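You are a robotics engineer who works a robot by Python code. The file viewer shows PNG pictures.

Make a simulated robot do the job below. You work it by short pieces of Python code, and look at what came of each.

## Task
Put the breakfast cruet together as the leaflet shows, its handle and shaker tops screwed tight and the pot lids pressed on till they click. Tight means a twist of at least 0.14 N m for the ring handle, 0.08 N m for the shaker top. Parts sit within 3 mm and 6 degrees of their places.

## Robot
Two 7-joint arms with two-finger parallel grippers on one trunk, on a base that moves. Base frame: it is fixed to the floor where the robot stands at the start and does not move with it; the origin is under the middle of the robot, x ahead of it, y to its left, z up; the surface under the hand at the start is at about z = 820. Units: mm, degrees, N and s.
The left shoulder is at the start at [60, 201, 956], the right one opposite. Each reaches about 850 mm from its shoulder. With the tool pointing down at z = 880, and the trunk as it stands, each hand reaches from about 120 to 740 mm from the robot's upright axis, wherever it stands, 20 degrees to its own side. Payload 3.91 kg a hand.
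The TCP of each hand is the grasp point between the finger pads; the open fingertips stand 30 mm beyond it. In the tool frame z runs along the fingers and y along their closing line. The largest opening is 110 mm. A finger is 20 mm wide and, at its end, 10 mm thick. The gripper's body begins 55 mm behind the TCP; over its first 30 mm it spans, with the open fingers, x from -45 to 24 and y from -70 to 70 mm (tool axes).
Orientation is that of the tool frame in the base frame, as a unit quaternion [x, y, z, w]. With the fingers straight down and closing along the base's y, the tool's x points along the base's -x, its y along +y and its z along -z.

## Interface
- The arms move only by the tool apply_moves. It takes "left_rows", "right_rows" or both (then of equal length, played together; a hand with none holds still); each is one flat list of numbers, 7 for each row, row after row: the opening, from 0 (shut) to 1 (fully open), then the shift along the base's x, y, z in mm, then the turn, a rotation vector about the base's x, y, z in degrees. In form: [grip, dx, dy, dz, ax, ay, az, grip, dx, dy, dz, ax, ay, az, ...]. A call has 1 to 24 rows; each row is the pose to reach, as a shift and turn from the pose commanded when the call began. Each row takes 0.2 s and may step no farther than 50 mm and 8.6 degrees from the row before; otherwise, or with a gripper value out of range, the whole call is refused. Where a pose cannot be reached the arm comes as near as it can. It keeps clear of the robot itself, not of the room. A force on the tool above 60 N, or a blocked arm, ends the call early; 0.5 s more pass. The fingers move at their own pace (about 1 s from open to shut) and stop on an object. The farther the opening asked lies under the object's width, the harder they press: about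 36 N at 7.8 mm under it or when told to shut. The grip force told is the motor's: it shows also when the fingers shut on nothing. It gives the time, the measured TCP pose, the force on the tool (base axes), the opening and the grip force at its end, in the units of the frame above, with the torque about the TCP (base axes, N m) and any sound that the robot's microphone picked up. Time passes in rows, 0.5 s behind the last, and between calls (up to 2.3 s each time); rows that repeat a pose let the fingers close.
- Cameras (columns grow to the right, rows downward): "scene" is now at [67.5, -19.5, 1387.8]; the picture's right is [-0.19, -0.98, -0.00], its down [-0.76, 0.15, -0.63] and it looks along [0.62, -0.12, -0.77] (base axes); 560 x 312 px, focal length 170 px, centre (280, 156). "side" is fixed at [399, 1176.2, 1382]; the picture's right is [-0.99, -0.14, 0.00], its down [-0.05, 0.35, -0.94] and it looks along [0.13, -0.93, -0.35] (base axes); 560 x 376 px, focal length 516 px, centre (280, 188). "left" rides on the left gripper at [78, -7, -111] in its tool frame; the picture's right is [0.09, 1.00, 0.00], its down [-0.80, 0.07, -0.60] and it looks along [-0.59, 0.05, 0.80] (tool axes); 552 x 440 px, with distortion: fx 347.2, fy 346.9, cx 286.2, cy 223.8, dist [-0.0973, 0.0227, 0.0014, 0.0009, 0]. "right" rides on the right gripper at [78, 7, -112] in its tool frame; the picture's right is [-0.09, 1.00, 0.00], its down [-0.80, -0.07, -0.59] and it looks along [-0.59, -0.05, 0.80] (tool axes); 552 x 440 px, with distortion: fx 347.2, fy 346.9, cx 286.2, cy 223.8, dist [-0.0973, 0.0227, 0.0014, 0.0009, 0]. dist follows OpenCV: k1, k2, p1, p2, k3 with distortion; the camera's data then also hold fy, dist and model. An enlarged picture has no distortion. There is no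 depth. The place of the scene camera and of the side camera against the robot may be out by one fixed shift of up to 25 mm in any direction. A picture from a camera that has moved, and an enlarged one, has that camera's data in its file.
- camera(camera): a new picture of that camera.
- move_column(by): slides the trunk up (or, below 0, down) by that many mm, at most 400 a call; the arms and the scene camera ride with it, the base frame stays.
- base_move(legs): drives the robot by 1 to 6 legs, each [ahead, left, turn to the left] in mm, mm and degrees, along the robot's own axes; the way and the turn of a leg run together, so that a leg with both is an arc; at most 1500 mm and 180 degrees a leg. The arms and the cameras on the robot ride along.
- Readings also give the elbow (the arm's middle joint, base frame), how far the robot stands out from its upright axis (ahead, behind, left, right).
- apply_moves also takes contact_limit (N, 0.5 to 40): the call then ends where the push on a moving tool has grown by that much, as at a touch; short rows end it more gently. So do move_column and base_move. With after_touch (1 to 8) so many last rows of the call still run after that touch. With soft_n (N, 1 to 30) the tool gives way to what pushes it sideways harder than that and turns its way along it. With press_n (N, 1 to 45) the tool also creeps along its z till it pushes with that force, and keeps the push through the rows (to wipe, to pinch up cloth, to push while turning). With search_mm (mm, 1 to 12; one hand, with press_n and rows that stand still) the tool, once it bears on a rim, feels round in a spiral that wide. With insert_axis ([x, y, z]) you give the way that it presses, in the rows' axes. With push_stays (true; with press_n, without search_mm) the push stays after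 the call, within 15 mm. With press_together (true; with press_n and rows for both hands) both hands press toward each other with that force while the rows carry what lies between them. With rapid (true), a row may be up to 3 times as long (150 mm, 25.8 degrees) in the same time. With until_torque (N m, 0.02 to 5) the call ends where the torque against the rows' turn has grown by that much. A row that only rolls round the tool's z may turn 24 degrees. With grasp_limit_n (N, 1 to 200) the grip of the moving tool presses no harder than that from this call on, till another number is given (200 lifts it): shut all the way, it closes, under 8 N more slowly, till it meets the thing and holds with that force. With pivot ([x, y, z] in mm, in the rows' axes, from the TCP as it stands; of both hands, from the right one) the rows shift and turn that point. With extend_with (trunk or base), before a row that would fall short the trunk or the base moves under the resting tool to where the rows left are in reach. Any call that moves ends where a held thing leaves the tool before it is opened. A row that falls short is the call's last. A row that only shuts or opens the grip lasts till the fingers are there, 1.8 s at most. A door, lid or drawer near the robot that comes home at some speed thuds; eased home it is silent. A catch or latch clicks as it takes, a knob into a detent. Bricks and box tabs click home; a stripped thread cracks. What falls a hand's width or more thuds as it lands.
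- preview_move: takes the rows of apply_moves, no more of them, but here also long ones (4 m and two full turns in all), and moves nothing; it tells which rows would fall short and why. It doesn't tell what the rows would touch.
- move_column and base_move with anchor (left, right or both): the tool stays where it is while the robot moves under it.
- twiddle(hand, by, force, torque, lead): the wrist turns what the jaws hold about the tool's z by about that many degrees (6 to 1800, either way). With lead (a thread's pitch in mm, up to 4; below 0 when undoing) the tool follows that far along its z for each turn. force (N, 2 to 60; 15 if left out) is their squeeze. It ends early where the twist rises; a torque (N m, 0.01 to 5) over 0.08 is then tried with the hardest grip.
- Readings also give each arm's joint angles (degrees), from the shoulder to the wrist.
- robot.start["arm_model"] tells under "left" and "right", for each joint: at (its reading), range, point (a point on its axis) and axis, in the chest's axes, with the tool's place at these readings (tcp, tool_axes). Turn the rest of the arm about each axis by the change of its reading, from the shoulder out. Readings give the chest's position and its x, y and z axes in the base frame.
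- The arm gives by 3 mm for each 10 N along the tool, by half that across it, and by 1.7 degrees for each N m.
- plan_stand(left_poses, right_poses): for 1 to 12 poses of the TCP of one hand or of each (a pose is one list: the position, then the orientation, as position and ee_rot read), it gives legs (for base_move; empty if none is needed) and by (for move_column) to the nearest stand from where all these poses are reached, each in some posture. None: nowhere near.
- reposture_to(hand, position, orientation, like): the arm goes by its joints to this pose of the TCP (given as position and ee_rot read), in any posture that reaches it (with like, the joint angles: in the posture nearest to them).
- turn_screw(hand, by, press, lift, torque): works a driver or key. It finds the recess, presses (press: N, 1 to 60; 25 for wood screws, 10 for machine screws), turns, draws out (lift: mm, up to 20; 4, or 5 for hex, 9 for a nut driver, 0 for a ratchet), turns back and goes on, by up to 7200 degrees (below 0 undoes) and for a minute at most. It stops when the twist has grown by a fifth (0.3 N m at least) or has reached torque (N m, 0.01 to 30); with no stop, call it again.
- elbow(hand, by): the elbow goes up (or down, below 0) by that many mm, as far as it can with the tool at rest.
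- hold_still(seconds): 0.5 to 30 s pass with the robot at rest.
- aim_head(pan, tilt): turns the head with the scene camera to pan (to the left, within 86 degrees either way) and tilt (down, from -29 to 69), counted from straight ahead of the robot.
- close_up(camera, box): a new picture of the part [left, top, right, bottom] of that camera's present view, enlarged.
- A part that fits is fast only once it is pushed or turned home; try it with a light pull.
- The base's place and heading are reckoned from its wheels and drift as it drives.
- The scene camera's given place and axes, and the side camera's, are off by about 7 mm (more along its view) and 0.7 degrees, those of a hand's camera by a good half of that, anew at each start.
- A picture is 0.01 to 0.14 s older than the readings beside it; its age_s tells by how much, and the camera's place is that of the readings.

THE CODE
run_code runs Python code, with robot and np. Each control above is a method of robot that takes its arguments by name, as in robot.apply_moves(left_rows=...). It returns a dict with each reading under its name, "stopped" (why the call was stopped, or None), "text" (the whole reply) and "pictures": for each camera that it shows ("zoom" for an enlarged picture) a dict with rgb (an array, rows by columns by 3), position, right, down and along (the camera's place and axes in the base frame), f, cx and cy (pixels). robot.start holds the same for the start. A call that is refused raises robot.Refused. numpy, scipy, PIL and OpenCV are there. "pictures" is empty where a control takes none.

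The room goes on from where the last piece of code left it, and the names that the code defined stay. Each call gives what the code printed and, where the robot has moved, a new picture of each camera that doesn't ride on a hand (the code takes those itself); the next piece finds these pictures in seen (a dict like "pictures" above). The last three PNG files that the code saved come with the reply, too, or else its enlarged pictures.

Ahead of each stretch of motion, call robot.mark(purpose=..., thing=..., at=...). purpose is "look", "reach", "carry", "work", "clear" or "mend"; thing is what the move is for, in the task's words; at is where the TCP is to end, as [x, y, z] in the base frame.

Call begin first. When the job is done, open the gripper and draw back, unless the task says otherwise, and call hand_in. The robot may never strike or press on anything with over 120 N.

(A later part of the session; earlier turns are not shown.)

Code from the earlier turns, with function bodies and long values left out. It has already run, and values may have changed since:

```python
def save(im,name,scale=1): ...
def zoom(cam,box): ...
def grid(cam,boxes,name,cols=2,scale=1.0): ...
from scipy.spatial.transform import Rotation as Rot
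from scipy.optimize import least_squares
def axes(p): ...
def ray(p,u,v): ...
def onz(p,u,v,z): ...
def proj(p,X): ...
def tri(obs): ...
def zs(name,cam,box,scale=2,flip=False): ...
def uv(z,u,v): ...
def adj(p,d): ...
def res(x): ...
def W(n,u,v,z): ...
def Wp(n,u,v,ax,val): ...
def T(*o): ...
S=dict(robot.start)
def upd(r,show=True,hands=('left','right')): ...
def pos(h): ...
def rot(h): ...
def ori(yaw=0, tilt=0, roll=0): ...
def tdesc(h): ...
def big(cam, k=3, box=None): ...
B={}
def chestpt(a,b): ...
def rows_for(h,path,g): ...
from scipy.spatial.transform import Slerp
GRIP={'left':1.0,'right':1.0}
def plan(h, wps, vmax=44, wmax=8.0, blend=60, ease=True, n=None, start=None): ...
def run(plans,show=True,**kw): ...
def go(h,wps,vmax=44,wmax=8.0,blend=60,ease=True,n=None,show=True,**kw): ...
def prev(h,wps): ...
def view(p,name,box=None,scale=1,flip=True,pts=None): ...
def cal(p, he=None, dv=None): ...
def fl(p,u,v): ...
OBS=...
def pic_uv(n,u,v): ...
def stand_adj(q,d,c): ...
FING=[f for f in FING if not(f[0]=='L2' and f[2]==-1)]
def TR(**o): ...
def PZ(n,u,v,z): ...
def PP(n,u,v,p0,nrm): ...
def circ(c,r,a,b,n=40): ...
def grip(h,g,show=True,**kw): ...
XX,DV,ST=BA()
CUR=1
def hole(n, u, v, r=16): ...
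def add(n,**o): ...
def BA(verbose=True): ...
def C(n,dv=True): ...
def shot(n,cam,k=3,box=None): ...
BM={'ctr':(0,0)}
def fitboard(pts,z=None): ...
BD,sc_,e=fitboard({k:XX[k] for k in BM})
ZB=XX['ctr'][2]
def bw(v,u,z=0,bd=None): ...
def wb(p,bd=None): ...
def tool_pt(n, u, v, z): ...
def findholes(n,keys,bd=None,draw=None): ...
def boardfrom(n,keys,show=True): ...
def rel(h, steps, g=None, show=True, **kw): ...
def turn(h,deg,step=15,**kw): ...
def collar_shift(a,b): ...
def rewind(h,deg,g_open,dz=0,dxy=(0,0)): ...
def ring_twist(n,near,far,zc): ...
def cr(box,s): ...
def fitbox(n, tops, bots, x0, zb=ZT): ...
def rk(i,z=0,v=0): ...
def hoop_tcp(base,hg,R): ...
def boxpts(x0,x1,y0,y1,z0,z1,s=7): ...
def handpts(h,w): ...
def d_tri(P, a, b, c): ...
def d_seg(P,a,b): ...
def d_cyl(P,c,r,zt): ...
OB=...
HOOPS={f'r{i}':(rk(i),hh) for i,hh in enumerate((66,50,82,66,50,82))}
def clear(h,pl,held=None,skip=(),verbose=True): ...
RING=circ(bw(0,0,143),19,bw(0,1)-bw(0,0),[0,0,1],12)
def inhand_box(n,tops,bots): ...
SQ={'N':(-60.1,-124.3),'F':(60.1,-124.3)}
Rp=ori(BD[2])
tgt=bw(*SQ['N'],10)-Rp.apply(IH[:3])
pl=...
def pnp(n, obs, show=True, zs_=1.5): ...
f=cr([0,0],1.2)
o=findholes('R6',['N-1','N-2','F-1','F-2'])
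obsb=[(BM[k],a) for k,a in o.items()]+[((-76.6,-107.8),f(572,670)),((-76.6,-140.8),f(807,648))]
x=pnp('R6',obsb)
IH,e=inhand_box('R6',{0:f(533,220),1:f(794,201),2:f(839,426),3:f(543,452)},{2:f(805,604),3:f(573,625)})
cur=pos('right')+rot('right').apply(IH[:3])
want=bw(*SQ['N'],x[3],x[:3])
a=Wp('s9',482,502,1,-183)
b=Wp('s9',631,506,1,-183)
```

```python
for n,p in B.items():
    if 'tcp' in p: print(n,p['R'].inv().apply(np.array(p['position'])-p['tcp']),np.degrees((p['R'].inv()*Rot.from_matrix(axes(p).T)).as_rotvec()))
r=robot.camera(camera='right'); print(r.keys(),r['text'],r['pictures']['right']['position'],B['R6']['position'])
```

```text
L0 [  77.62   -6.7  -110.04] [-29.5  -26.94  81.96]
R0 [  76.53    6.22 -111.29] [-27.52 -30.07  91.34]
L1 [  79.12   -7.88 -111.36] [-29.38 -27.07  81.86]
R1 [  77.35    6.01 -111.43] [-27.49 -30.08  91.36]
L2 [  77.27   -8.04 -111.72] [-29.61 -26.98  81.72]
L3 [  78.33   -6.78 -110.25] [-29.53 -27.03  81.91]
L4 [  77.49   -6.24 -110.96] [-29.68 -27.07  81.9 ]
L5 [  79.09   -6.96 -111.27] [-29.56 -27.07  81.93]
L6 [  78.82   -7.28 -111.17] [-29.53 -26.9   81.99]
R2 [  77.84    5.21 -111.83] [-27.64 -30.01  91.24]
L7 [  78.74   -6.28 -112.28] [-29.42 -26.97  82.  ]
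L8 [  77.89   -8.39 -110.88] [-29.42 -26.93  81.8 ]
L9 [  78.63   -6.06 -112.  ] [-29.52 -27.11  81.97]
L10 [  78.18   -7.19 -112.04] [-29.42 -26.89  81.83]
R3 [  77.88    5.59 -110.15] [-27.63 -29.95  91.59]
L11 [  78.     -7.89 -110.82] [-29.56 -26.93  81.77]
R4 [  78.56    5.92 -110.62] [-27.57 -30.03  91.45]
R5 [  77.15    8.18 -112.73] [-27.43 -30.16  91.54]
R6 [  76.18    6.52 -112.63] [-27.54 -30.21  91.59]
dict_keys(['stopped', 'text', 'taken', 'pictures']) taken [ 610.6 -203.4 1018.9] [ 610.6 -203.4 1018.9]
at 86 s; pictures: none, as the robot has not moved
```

```python
MOUNT={}
for c in('left','right'):
    ps=[p for p in B.values() if p.get('cam')==c]
    MOUNT[c]=[np.mean([p['R'].inv().apply(np.array(p['position'])-p['tcp']) for p in ps],0),Rot.concatenate([p['R'].inv()*Rot.from_matrix(axes(p).T) for p in ps]).mean()]
MOUNT['left'][0]=np.array([78.1,-7.0,-111.3]); MOUNT['right'][0]=np.array([77.9,6.8,-111.6])
def fuse(p):
    if p.get('fused') or 'tcp' not in p: return p
    t,Rc=MOUNT[p['cam']]; R2=Rot.from_matrix(axes(p).T)*Rc.inv(); R=Rot.concatenate([p['R'],R2]).mean()
    p['tcp']=(p['tcp']+np.array(p['position'])-R.apply(t))/2; p['R']=R; p['position']=p['tcp']+R.apply(t)
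    p['right'],p['down'],p['along']=(R*Rc).as_matrix().T; p['fused']=True; return p
for p in B.values(): fuse(p)
def shot(n,cam,k=3,box=None):
    B[n]=fuse(big(cam,k,box)); B[n]['stand']=CUR; return B[n]
def here(n): return B[n]['tcp'],B[n]['R']
for k,a in o.items(): OBS[k]['R6']=a
for n,ks in(('L7',['N+1','F+1','F+2','F+3','N-1','F-1','N-2','F-2']),('L8',['N+1','N+2','N+3','N-1','N-2','N-3','F-1','F-2','F-3','F+1','F+2']),('L10',['N+1','N+2','N+3','F+1','F+2','F+3','N-1','F-1'])):
    for k,a in findholes(n,ks).items(): OBS[k][n]=a
OBS['rackNL']['L11']=(717,257); OBS['rackFL']['L11']=(1047,283)
OBS['top1']['R4']=cr([0,0],1.3)(645,252)
FING+=[('L11',79.1,-1,1,588,299),('L11',79.1,1,1,556,408),('L11',79.1,1,-1,1113,454),('R3',61.2,1,1,678,463),('R3',61.2,1,-1,1096,425),('R3',61.2,-1,-1,1070,317)]
BA()
BD,sc_,e=fitboard({k:XX[k] for k in BM}); ZB=XX['ctr'][2]; print(BD,ZB,sc_,e)
x=pnp('R6',obsb); f=cr([0,0],1.2)
IH,e=inhand_box('R6',{0:f(533,220),1:f(794,201),2:f(839,426),3:f(543,452)},{2:f(805,604),3:f(573,625)}); print(IH,e)
p_,R_=here('R6'); d=bw(*SQ['N'],x[3],x[:3])-p_-R_.apply(IH[:3]); print(d)
```

```text
HE {'left': array([-1.67, -4.52,  4.42,  0.09,  0.41, -0.09]), 'right': array([ 1.05,  0.51, -0.31, -0.68, -0.34,  0.21])} sd [0.39 0.29 0.95 0.07 0.08 0.07 0.41 0.31 1.   0.08 0.09 0.08] side [-6.91 -3.08 10.5  -0.2  -0.21 -0.17] fing [ 9.53  0.94 29.71] rms 0.46854168217444647
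stands {0: array([ 1.11, -2.15, -0.07])}
L0 [-0.   -0.45  0.07 -0.09 -0.03  0.03]
L1 [ 0.42  0.06 -0.18 -0.01  0.02  0.03]
L10 [-0.23  0.16 -0.24 -0.    0.03  0.01]
L11 [ 0.09 -0.07 -0.1  -0.01 -0.01 -0.01]
L2 [-0.03  0.23 -0.02  0.04  0.02 -0.05]
L5 [-0.12 -0.16  0.06 -0.06  0.04  0.02]
L6 [-0.07 -0.06  0.36  0.02  0.02  0.01]
L7 [-0.14  0.1   0.01  0.02  0.02  0.01]
L8 [ 0.47  0.11  0.05  0.01 -0.06 -0.05]
R0 [-0.14  0.06 -0.33  0.02  0.07  0.06]
R1 [-0.08  0.22  0.22  0.05 -0.06  0.01]
R2 [-0.06 -0.1  -0.09 -0.02 -0.01 -0.07]
R4 [ 0.1  -0.22  0.18 -0.03 -0.02 -0.01]
R6 [-0.11  0.08  0.    0.01  0.    0.01]
[('R1', 'x1', array([ 2.8, -0.8]))]
[739.12 -75.21   3.92] 846.8874803006871 1.0003335384117003 0.06059030263158949
R6 board [739.67 -75.06   3.89  -0.5 ] max res 0.9
[-3.26  0.11 52.24 -0.11 -0.11 -0.09] 0.8696753451979475
[-2.72 -0.04 -8.01]
at 86 s; pictures: none, as the robot has not moved
```

```python
def lower(h,dxy,depth,first=3.0,limit=4,step=4,rz=0,**kw):
    zs_=[first*.5,first]+list(np.linspace(first,depth,max(2,int(np.ceil((depth-first)/step))+1))[1:])
    st=[(dxy[0]*(.7 if i==0 else 1),dxy[1]*(.7 if i==0 else 1),-z,0,0,rz) for i,z in enumerate(zs_)]
    return rel(h,st,contact_limit=limit,**kw)
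robot.mark(purpose='carry',thing='white shaker',at=[684.2,-203.6,884])
r=lower('right',(-2.6,0),26,rz=-.3)
zs('s9','side',[210,160,280,215],2)
```

```text
t 88.1 stopped: stopped in row 8 (right hand): the force on the tool changed by as much as was asked; the commanded pose now lies on the row's line, as far along as the tool got ["right joints allow a turn about the tool's z of: [190.0, -230.0]", "stopped in row 8 (right hand): the force on the tool changed by as much as was asked; the commanded pose now lies on the row's line, as far along as the tool got"]
  r [ 684.2 -204.5  887.1] ypr [ 3.67 -0.01  0.46] F [-0.5  0.3 -0.8] T [-0.04 -0.03 -0.01] w 31.3 gf 35.8 
    q [-18.   62.8   3.1  83.9 -30.9  44.7  40.3] elb [ 523.2 -361.5 1314.2] chest z 1136.5
at 88 s; pictures: scene, side, s9.png
```

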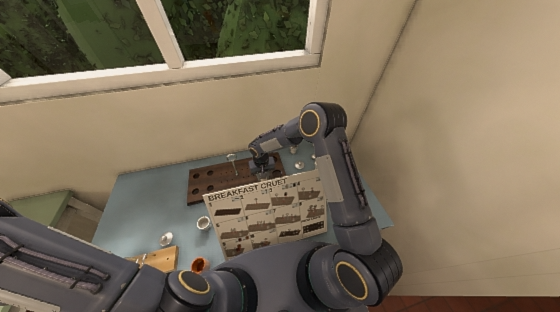

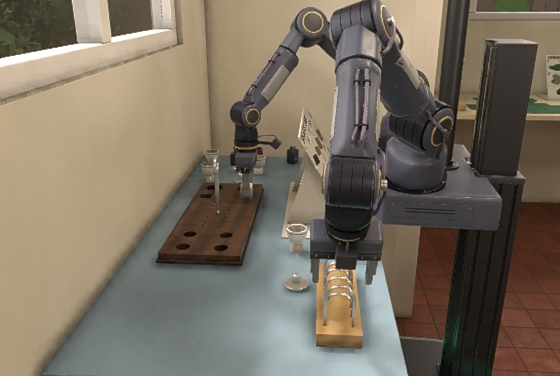

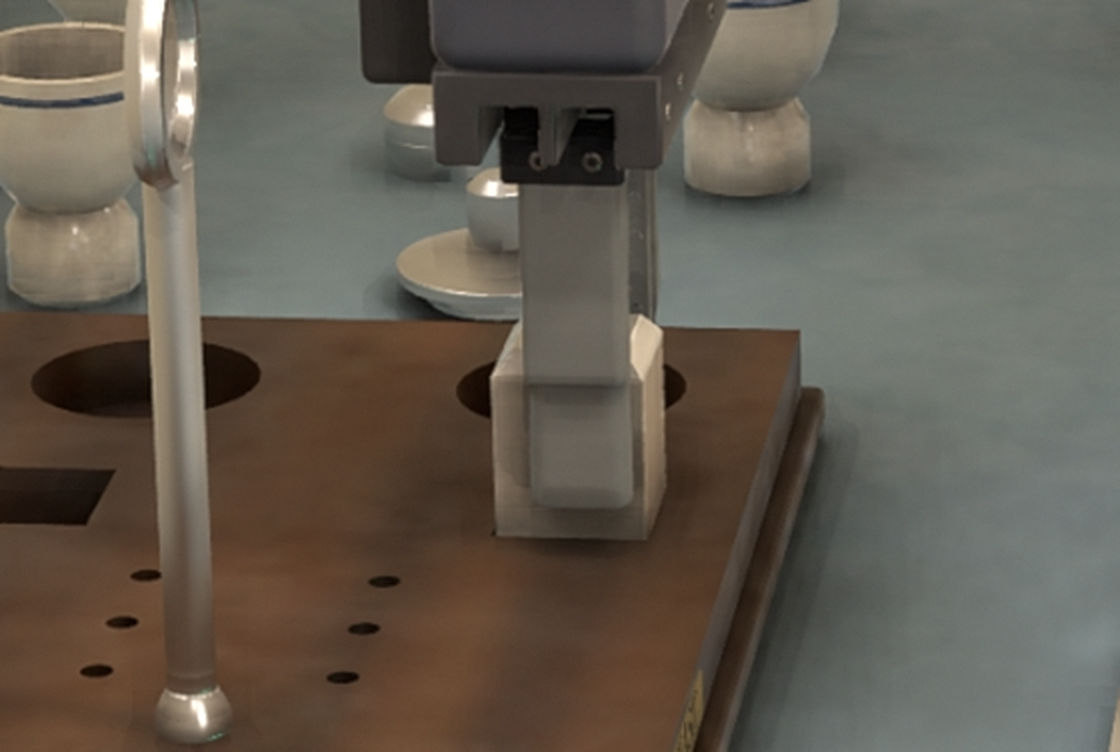

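```python
r=rel('right',[(0,0,0)]*2,press_n=4)
shot('R7','right',3,[180,40,380,260]); view(B['R7'],'a.png',scale=1.2)
```

```text
t 88.6 stopped: None ["right joints allow a turn about the tool's z of: [190.0, -230.0]"]
  r [ 684.4 -204.5  887. ] ypr [3.56 0.22 0.24] F [-1.6 -0.8  5.8] T [-0.04 -0.06 -0.01] w 31.3 gf 35.2 
    q [-18.   62.9   3.1  83.6 -30.9  44.9  40.2] elb [ 523.2 -361.5 1314.2] chest z 1136.7
at 89 s; pictures: scene, side, a.png
```

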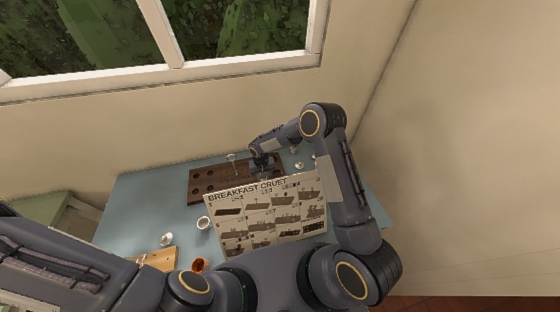

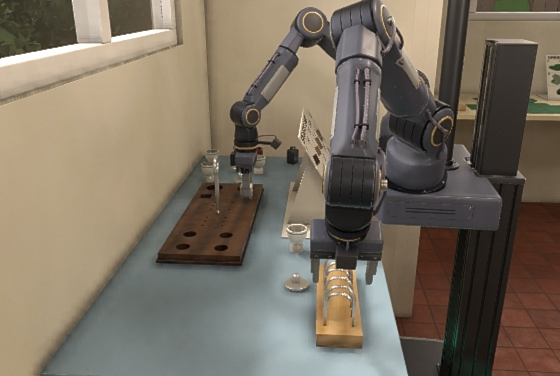

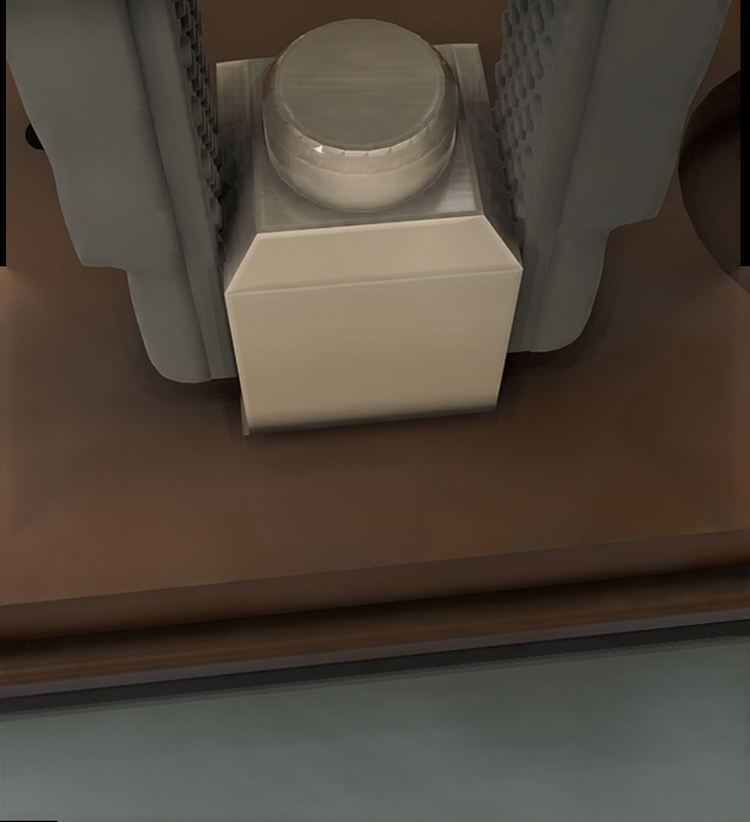

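```python
ZT=820.3
RING=circ(bw(0,0,143),19,bw(0,1)-bw(0,0),[0,0,1],12)
OB['white']=(tuple(bw(*SQ['N'])[:2]),17,896)
robot.mark(purpose='clear',thing='white shaker',at=[686,-204.5,950])
grip('right',.46,show=False)
f=cr([990,590],6)
BK=fitbox('R2',{0:f(323,171),1:f(657,297),2:f(567,638),3:f(231,504)},{3:f(175,633),2:f(490,764)},[603,-635,-25,31,48],821.6); print(BK)
c=BK[0]; tgt=np.array([c[0],c[1],925])
pl=plan('right',[([686,-205,965],None,.5),([715,-400,985],ori(0),.5),([660,-570,975],ori(-20),.5),(tgt,ori(c[2]),.5)],blend=35)
if clear('right',pl,skip=('white',))>8:
    robot.mark(purpose='reach',thing='black shaker',at=list(tgt))
    run({'right':pl})
    shot('R8','right',3,[130,20,430,300]); view(B['R8'],'a.png',scale=1.3)
```

```text
(array([ 602.9 , -634.97,  -27.03,   31.71,   47.86]), np.float64(0.6025230690889884))
right 14 rows; near: {'ring': (37.1, 0), 'black': (12.7, 13)}
t 93.2 stopped: None ["right joints allow a turn about the tool's z of: [220.0, -210.0]"]
  r [ 602.4 -635.9  922.8] ypr [-26.6   -0.16  -0.2 ] F [ 0.   0.5 -0.1] T [ 0.    0.02 -0.01] w 54.4 gf 0.1 
    q [ 28.6  34.6  -5.1  96.3 -22.1  39.9  10. ] elb [ 407.4 -577.3 1366.3] chest z 1136.1
at 93 s; pictures: scene, side, a.png
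```

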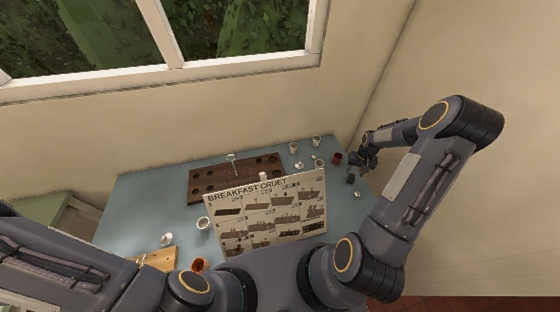

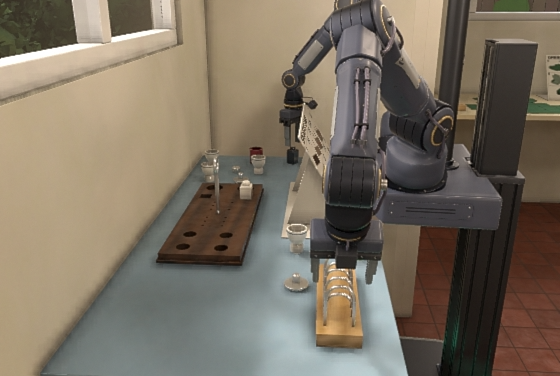

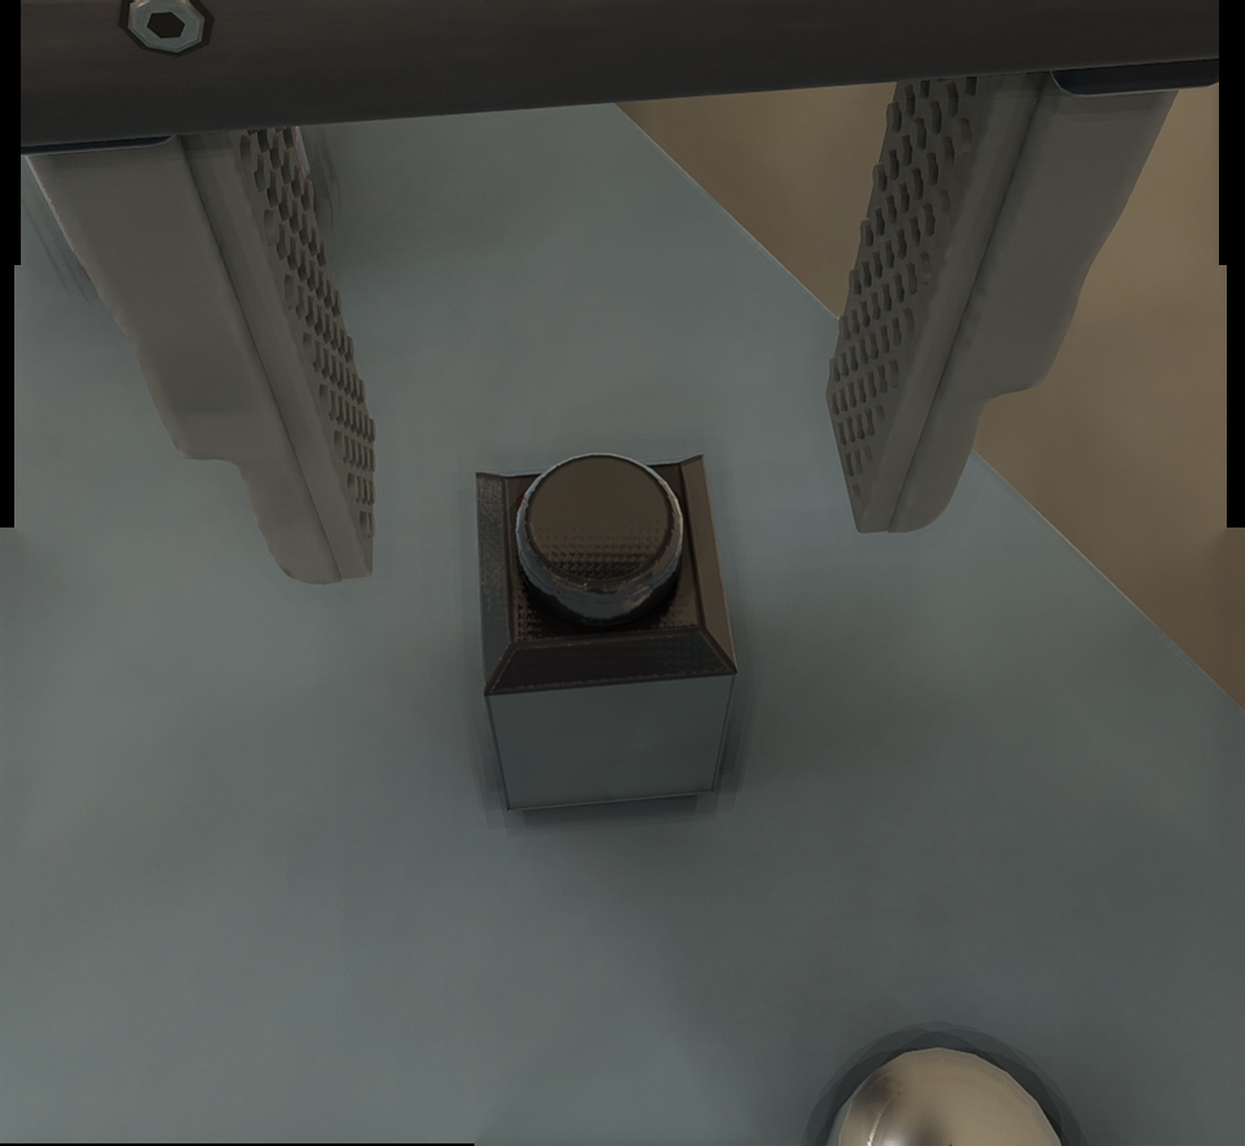

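```python
def shot(n,cam,k=3,box=None):
    B[n]=p=fuse(big(cam,k,box)); p['stand']=CUR
    if not S.get(cam+'_fusedat')==S['time']:
        S[cam+'_position']=list(p['tcp']); S[cam+'_ee_rot']=list(p['R'].as_quat()); S[cam+'_fusedat']=S['time']
    return p
S['right_position']=list(B['R8']['tcp']); S['right_ee_rot']=list(B['R8']['R'].as_quat())
f=cr([0,0],1.3)
BK=fitbox('R8',{0:f(476,473),1:f(702,455),2:f(736,672),3:f(486,694)},{2:f(713,792),3:f(509,810)},[603,-635,-27,32,48],821.6); print(BK)
c=BK[0]
robot.mark(purpose='reach',thing='black shaker',at=[c[0],c[1],874])
go('right',[([c[0],c[1],874],ori(c[2]),.44)],vmax=25)
grip('right',0)
del OB['black']
Rp=ori(BD[2]); tgt=bw(*SQ['F'],9)-Rp.apply([0,0,52.3])
pl=plan('right',[([c[0]+8,c[1]+8,955],ori(-24),0),([750,-420,975],ori(-3),0),(tgt+[0,-12,55],Rp,0),(tgt,None,0)],blend=45)
if clear('right',pl,boxpts(-16,16,-16,16,0,54))>8:
    robot.mark(purpose='carry',thing='black shaker',at=list(tgt))
    run({'right':pl})
    shot('R9','right',3,[60,20,460,300]); view(B['R9'],'a.png',scale=1.2)
    zs('s9','side',[180,160,250,215],2)
```

```text
(array([ 603.16, -634.44,  -26.9 ,   31.58,   48.3 ]), np.float64(0.3867355103638488))
t 94.3 stopped: None ["right joints allow a turn about the tool's z of: [220.0, -210.0]"]
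  r [ 602.8 -634.1  874.3] ypr [-27.29  -0.08  -0.33] F [ 0.   0.6 -0.8] T [0.   0.01 0.02] w 48.5 gf 0.1 
    q [ 29.3  41.2  -6.5  95.5 -22.8  34.   11.4] elb [ 431.5 -583.9 1336.9] chest z 1136.1
t 95.4 stopped: None ["right joints allow a turn about the tool's z of: [220.0, -210.0]"]
  r [ 603.1 -633.1  875. ] ypr [-27.29   0.03   0.11] F [-0.1  0.2 -0.5] T [ 0.    0.03 -0.02] w 31.6 gf 35.9 
    q [ 29.7  41.3  -6.1  95.2 -22.4  34.4  11. ] elb [ 433.  -585.7 1338.1] chest z 1136.1
right 15 rows; near: {'cup4': (30.6, 4), 'top1': (44.9, 0)}
t 99.6 stopped: None ["right joints allow a turn about the tool's z of: [160.0, -210.0]"]
  r [ 805.6 -195.5  908.4] ypr [4.13 0.   0.  ] F [-0.9  0.  -0.7] T [-0.04  0.    0.03] w 31.6 gf 36.5 
    q [-16.   76.6   3.9  45.8 -25.2  65.9  25. ] elb [ 554.8 -337.3 1243. ] chest z 1135.5
at 100 s; pictures: scene, side, a.png, s9.png
```

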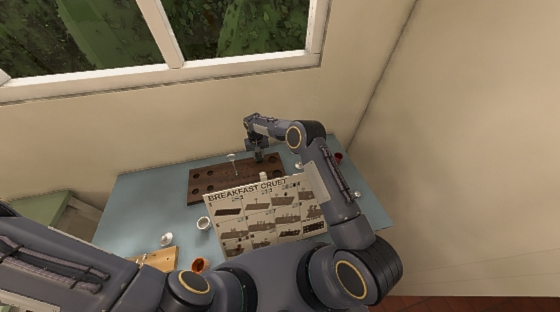

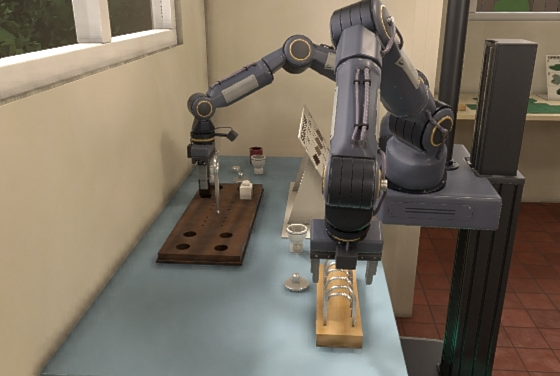

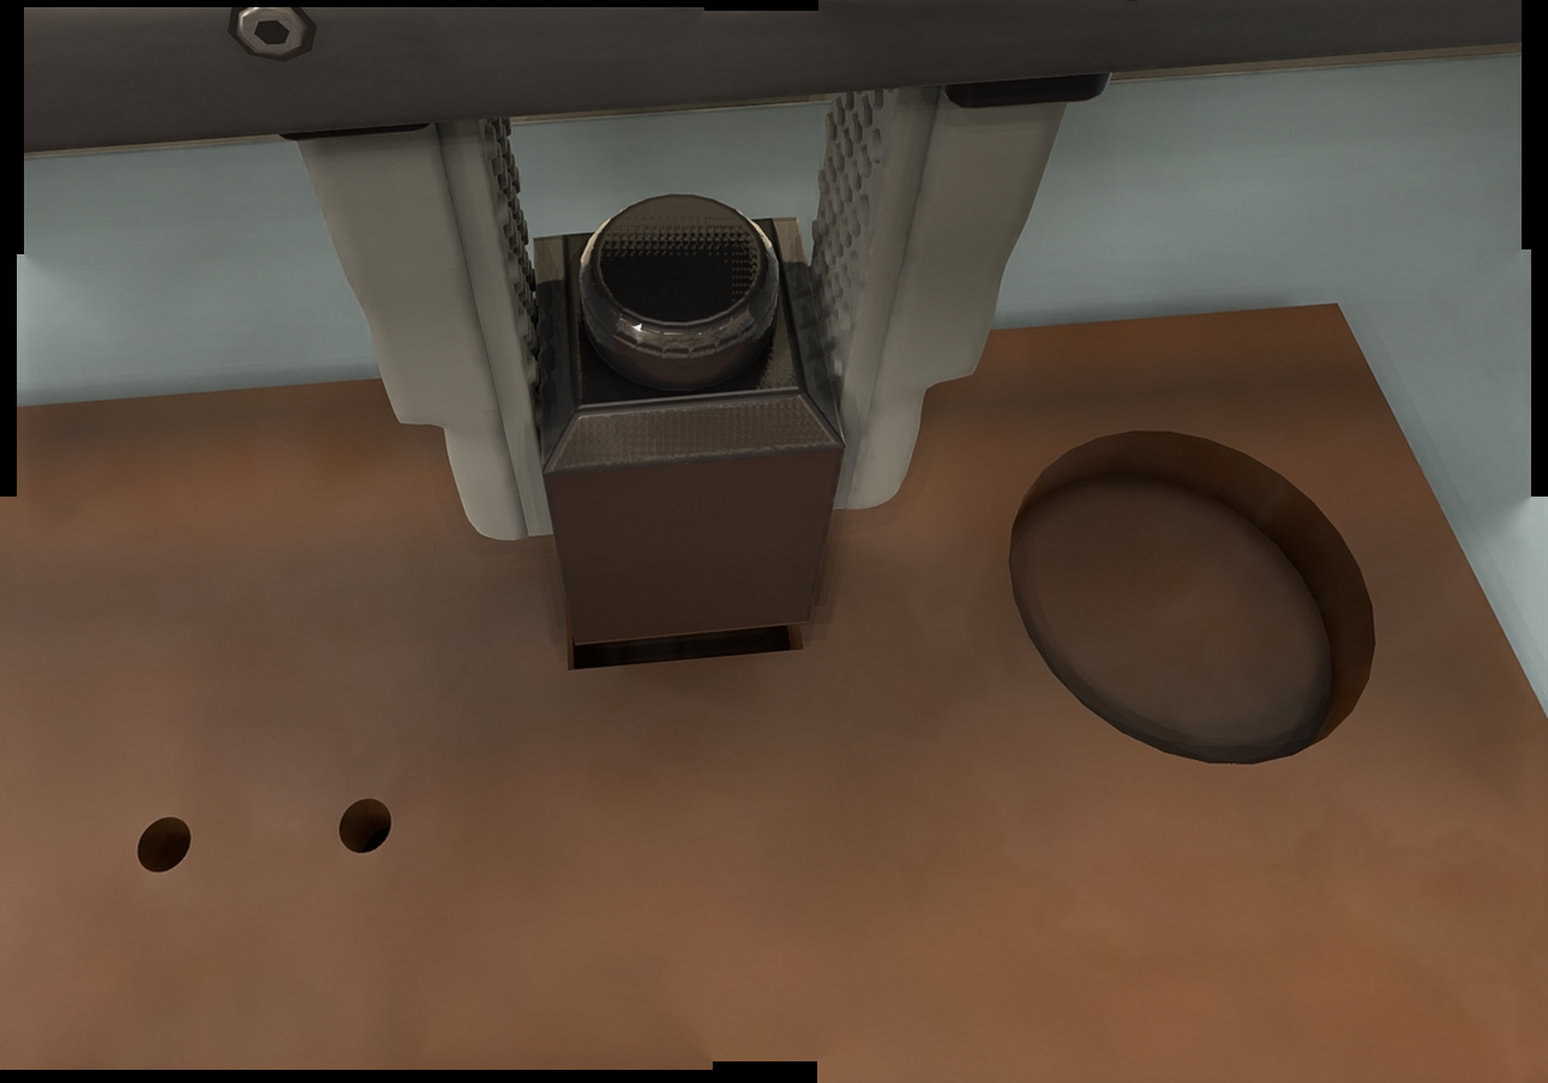

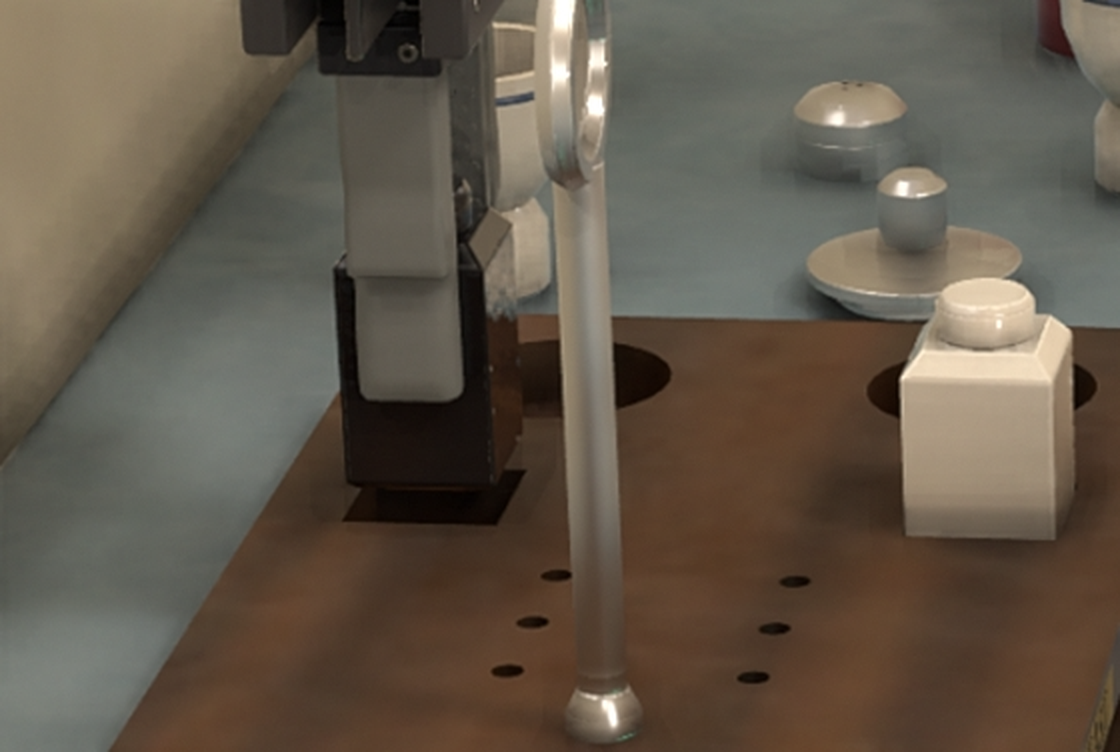

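```python
f=cr([0,0],1.2)
o=findholes('R9',['F-3','F-2'])
obsb=[(BM[k],a) for k,a in o.items()]+[((43.6,-107.8),f(568,670)),((43.6,-140.8),f(803,648)),(tuple(wb(XX['cFR'])),f(1337,303))]
x=pnp('R9',obsb,zs_=.7)
IH,e=inhand_box('R9',{0:f(533,238),1:f(797,218),2:f(844,445),3:f(545,472)},{2:f(809,622),3:f(574,644)}); print(IH,e)
p_,R_=here('R9'); d=bw(*SQ['F'],x[3],x[:3])-p_-R_.apply(IH[:3]); print(d,tdesc('right'))
print(wb(PZ('R9',*f(1009,565),ZB+x[3]),x[:3]),wb(PZ('R9',*f(1375,635),ZB+x[3]),x[:3]))
if np.abs(d[:2]).max()<3:
    r=lower('right',d[:2],-d[2]+16,rz=x[2]-tdesc('right')[0])
```

```text
R9 board [737.96 -74.97   4.3   -0.66] max res 2.3
[-0.68  0.08 52.56 -0.15  0.23 -0.3 ] 1.1817007661456955
[ 0.55  0.8  -8.48] [ 4.16 -0.03  0.01]
[  52.69 -173.17] [  37.15 -222.01]
t 101.8 stopped: stopped in row 8 (right hand): the force on the tool changed by as much as was asked; the commanded pose now lies on the row's line, as far along as the tool got ["right joints allow a turn about the tool's z of: [160.0, -210.0]", "stopped in row 8 (right hand): the force on the tool changed by as much as was asked; the commanded pose now lies on the row's line, as far along as the tool got"]
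  r [ 806.6 -194.7  885.1] ypr [4.13 0.   0.  ] F [0.2 0.7 0.8] T [ 0.02 -0.02  0.03] w 31.6 gf 36.0 
    q [-15.1  79.1   4.9  44.6 -26.8  64.7  25.4] elb [ 558.9 -334.8 1225.8] chest z 1135.7
at 102 s; pictures: scene, side
```

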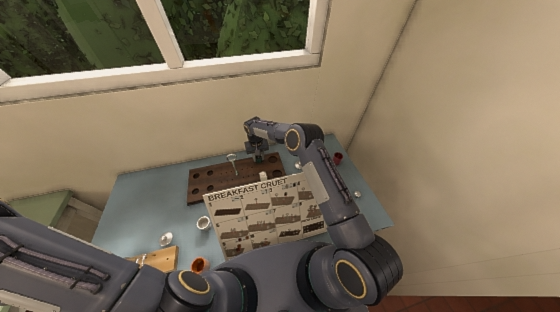

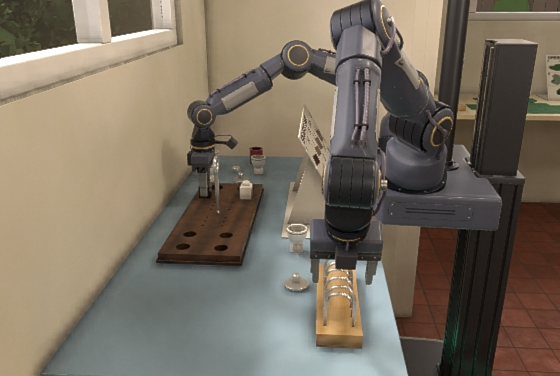

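```python
OB['blackP']=(tuple(bw(*SQ['F'])[:2]),17,896)
robot.mark(purpose='clear',thing='black shaker',at=[806,-195,945])
grip('right',.44,show=False)
print(XX['top2'],XX['top1'])
tgt=np.array([787.3,-506,895])
pl=plan('right',[([806.5,-196,950],None,.44),([790,-420,950],ori(65),.42),(tgt+[0,0,35],ori(90),.4),(tgt,ori(94),.4)],blend=30)
if clear('right',pl,skip=('blackP',))>8:
    robot.mark(purpose='reach',thing='shaker top',at=list(tgt))
    run({'right':pl})
    shot('R10','right',3); view(B['R10'],'a.png')
```

```text
[ 786.55 -506.17  840.81] [ 524.52 -637.36  839.89]
right 14 rows; near: {'ring': (44.2, 0), 'cup4': (14.6, 13), 'cupmid': (39.9, 9), 'cupfar': (36.8, 13), 'top2': (23.8, 13)}
t 106.2 stopped: None ["right joints allow a turn about the tool's z of: [300.0, -90.0]"]
  r [ 787.5 -508.8  896.9] ypr [93.97 -0.31 -0.34] F [-0.7  0.3 -0.1] T [-0.01  0.01  0.  ] w 44.5 gf 0.0 
    q [ 21.8  60.9  19.6  61.7 -42.3  61.2 -84.9] elb [ 514.1 -555.4 1251.6] chest z 1134.9
at 106 s; pictures: scene, side, a.png
```

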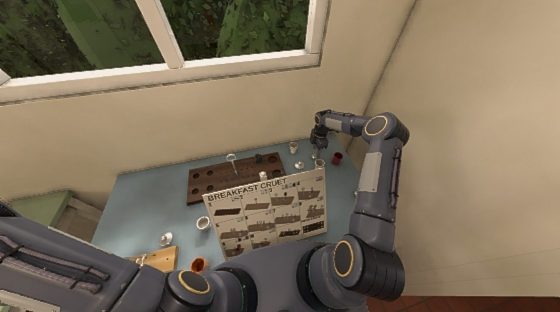

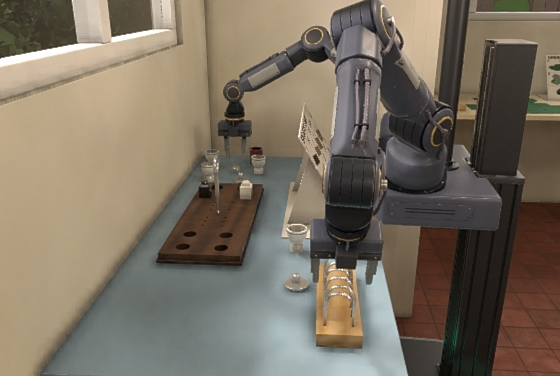

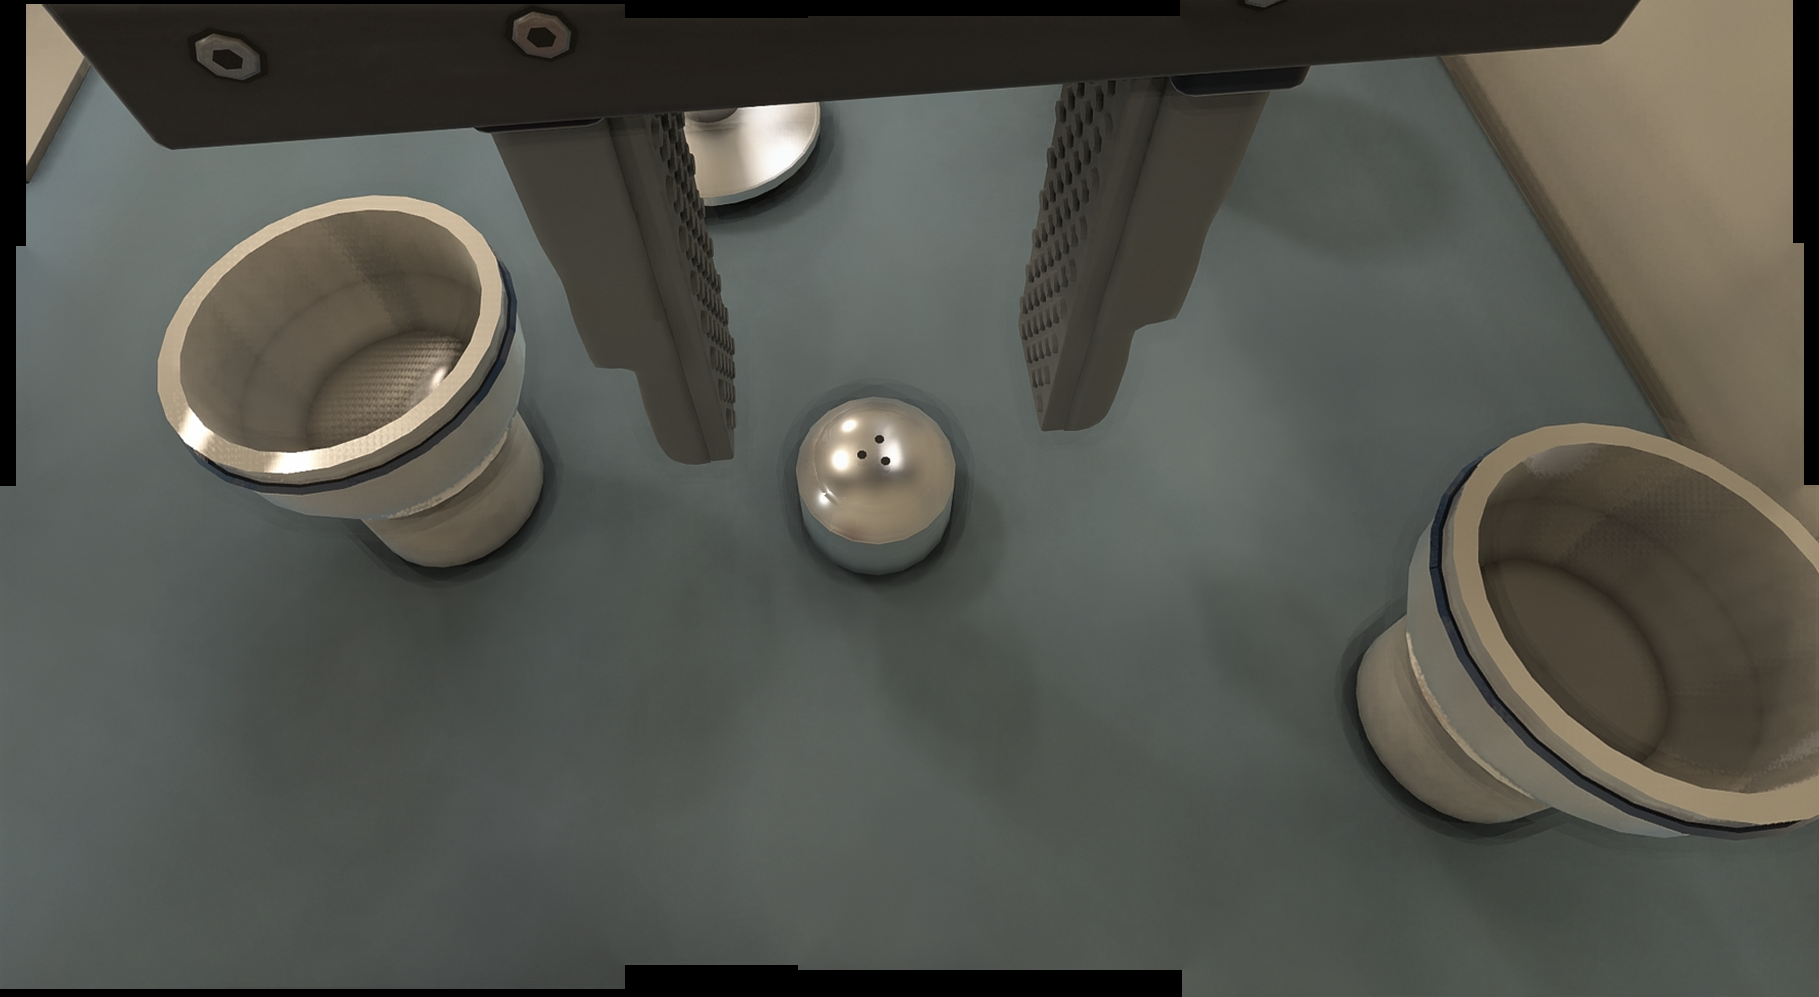

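```python
def fitcircle(n,pts,z,r=None):
    P=np.array([PZ(n,u,v,z)[:2] for u,v in pts])
    s=least_squares(lambda x:np.linalg.norm(P-x[:2],axis=1)-(x[2] if r is None else r),np.r_[P.mean(0),15]); return s.x,np.abs(s.fun).max()
print(TR(R10=(875.3,451.7),R2=(812,406),R1=(1045,181),L1=(1791,259)))
print('bottom',fitcircle('R10',[(877,574),(840,566),(915,563),(812,540),(943,533)],ZT))
for z in(831,832,833): print(z,fitcircle('R10',[(877,544),(797,470),(956,466),(820,523),(935,517),(875,397)],z))
print([PZ('R10',875.3,451.7,z) for z in(839,840,841)])
for z in (878,879,880): print('cup4',z,fitcircle('R10',[(158,368),(375,196),(503,290),(290,474),(230,250),(440,410)],z))
```

```text
(array([ 786.61, -506.28,  840.77]), array([0.09, 0.42, 0.52, 0.13]))
bottom (array([ 786.65, -506.65,   14.23]), np.float64(0.06578616211038302))
831 (array([ 786.82, -504.55,   14.71]), np.float64(0.2608003632187401))
832 (array([ 786.81, -505.02,   14.62]), np.float64(0.25933692415707554))
833 (array([ 786.8 , -505.5 ,   14.54]), np.float64(0.25787348511871144))
[array([ 786.72, -505.41,  839.  ]), array([ 786.71, -505.9 ,  840.  ]), array([ 786.7 , -506.39,  841.  ])]
cup4 878 (array([ 705.3 , -501.1 ,   24.86]), np.float64(0.12180711520223397))
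cup4 879 (array([ 705.9 , -501.77,   24.67]), np.float64(0.12087878240824779))
cup4 880 (array([ 706.51, -502.44,   24.48]), np.float64(0.11995044955909506))
at 106 s; pictures: none, as the robot has not moved
```

```python
robot.mark(purpose='reach',thing='shaker top',at=[786.7,-506.4,853.8])
go('right',[([786.7,-506.4,868],ori(94),.38),([786.7,-506.4,853.8],None,.38)],vmax=20)
grip('right',0)
shot('R11','right',3,[180,40,380,260]); view(B['R11'],'b.png',scale=1.2)
del OB['top2']
zc=B['R11']['tcp'][2]-ZT; print('cap bottom in tool z',zc)
tgt=bw(*SQ['F'],-14+62.5+9+zc)
pl=plan('right',[([787,-500,935],ori(94),0),(tgt+[-4,-45,22],None,0),(tgt,None,0)],blend=35)
if clear('right',pl,boxpts(-14,14,-14,14,12,zc),skip=())>6:
    robot.mark(purpose='carry',thing='shaker top',at=list(tgt))
    run({'right':pl})
    shot('R12','right',4,[150,40,410,260]); view(B['R12'],'a.png',scale=1.2)
    zs('s9','side',[185,165,235,205],2)
```

```text
t 107.4 stopped: None ["right joints allow a turn about the tool's z of: [300.0, -90.0]"]
  r [ 786.1 -507.   852.7] ypr [94.05  0.14  0.65] F [ 0.6 -0.4  0.1] T [0.03 0.02 0.01] w 41.3 gf 0.1 
    q [ 21.8  66.1  17.8  59.8 -43.5  58.3 -84.4] elb [ 525.2 -548.6 1226.5] chest z 1134.9
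t 108.1 stopped: None ["right joints allow a turn about the tool's z of: [300.0, -90.0]"]
  r [ 786.5 -506.5  852.3] ypr [93.97  0.32  0.01] F [ 0.5 -1.1  0.8] T [-0.03  0.04 -0.01] w 27.5 gf 36.5 
    q [ 21.8  65.9  17.6  60.3 -43.7  57.6 -84. ] elb [ 523.4 -548.7 1223.5] chest z 1134.9
cap bottom in tool z 31.008020735380114
right 10 rows; near: {'cup4': (21.3, 0), 'cupmid': (34.3, 3), 'cupfar': (38.5, 0), 'blackP': (8.4, 9)}
t 110.5 stopped: None ["right joints allow a turn about the tool's z of: [250.0, -120.0]"]
  r [ 805.3 -192.   936.5] ypr [94.05 -0.1   0.4 ] F [ 0.1  0.4 -1.1] T [-0.01 -0.02  0.  ] w 27.5 gf 36.3 
    q [-11.5  75.4  19.5  45.4 -39.9  72.4 -59.6] elb [ 557.6 -359.1 1235.3] chest z 1136.5
at 111 s; pictures: scene, side, b.png, a.png, s9.png
```

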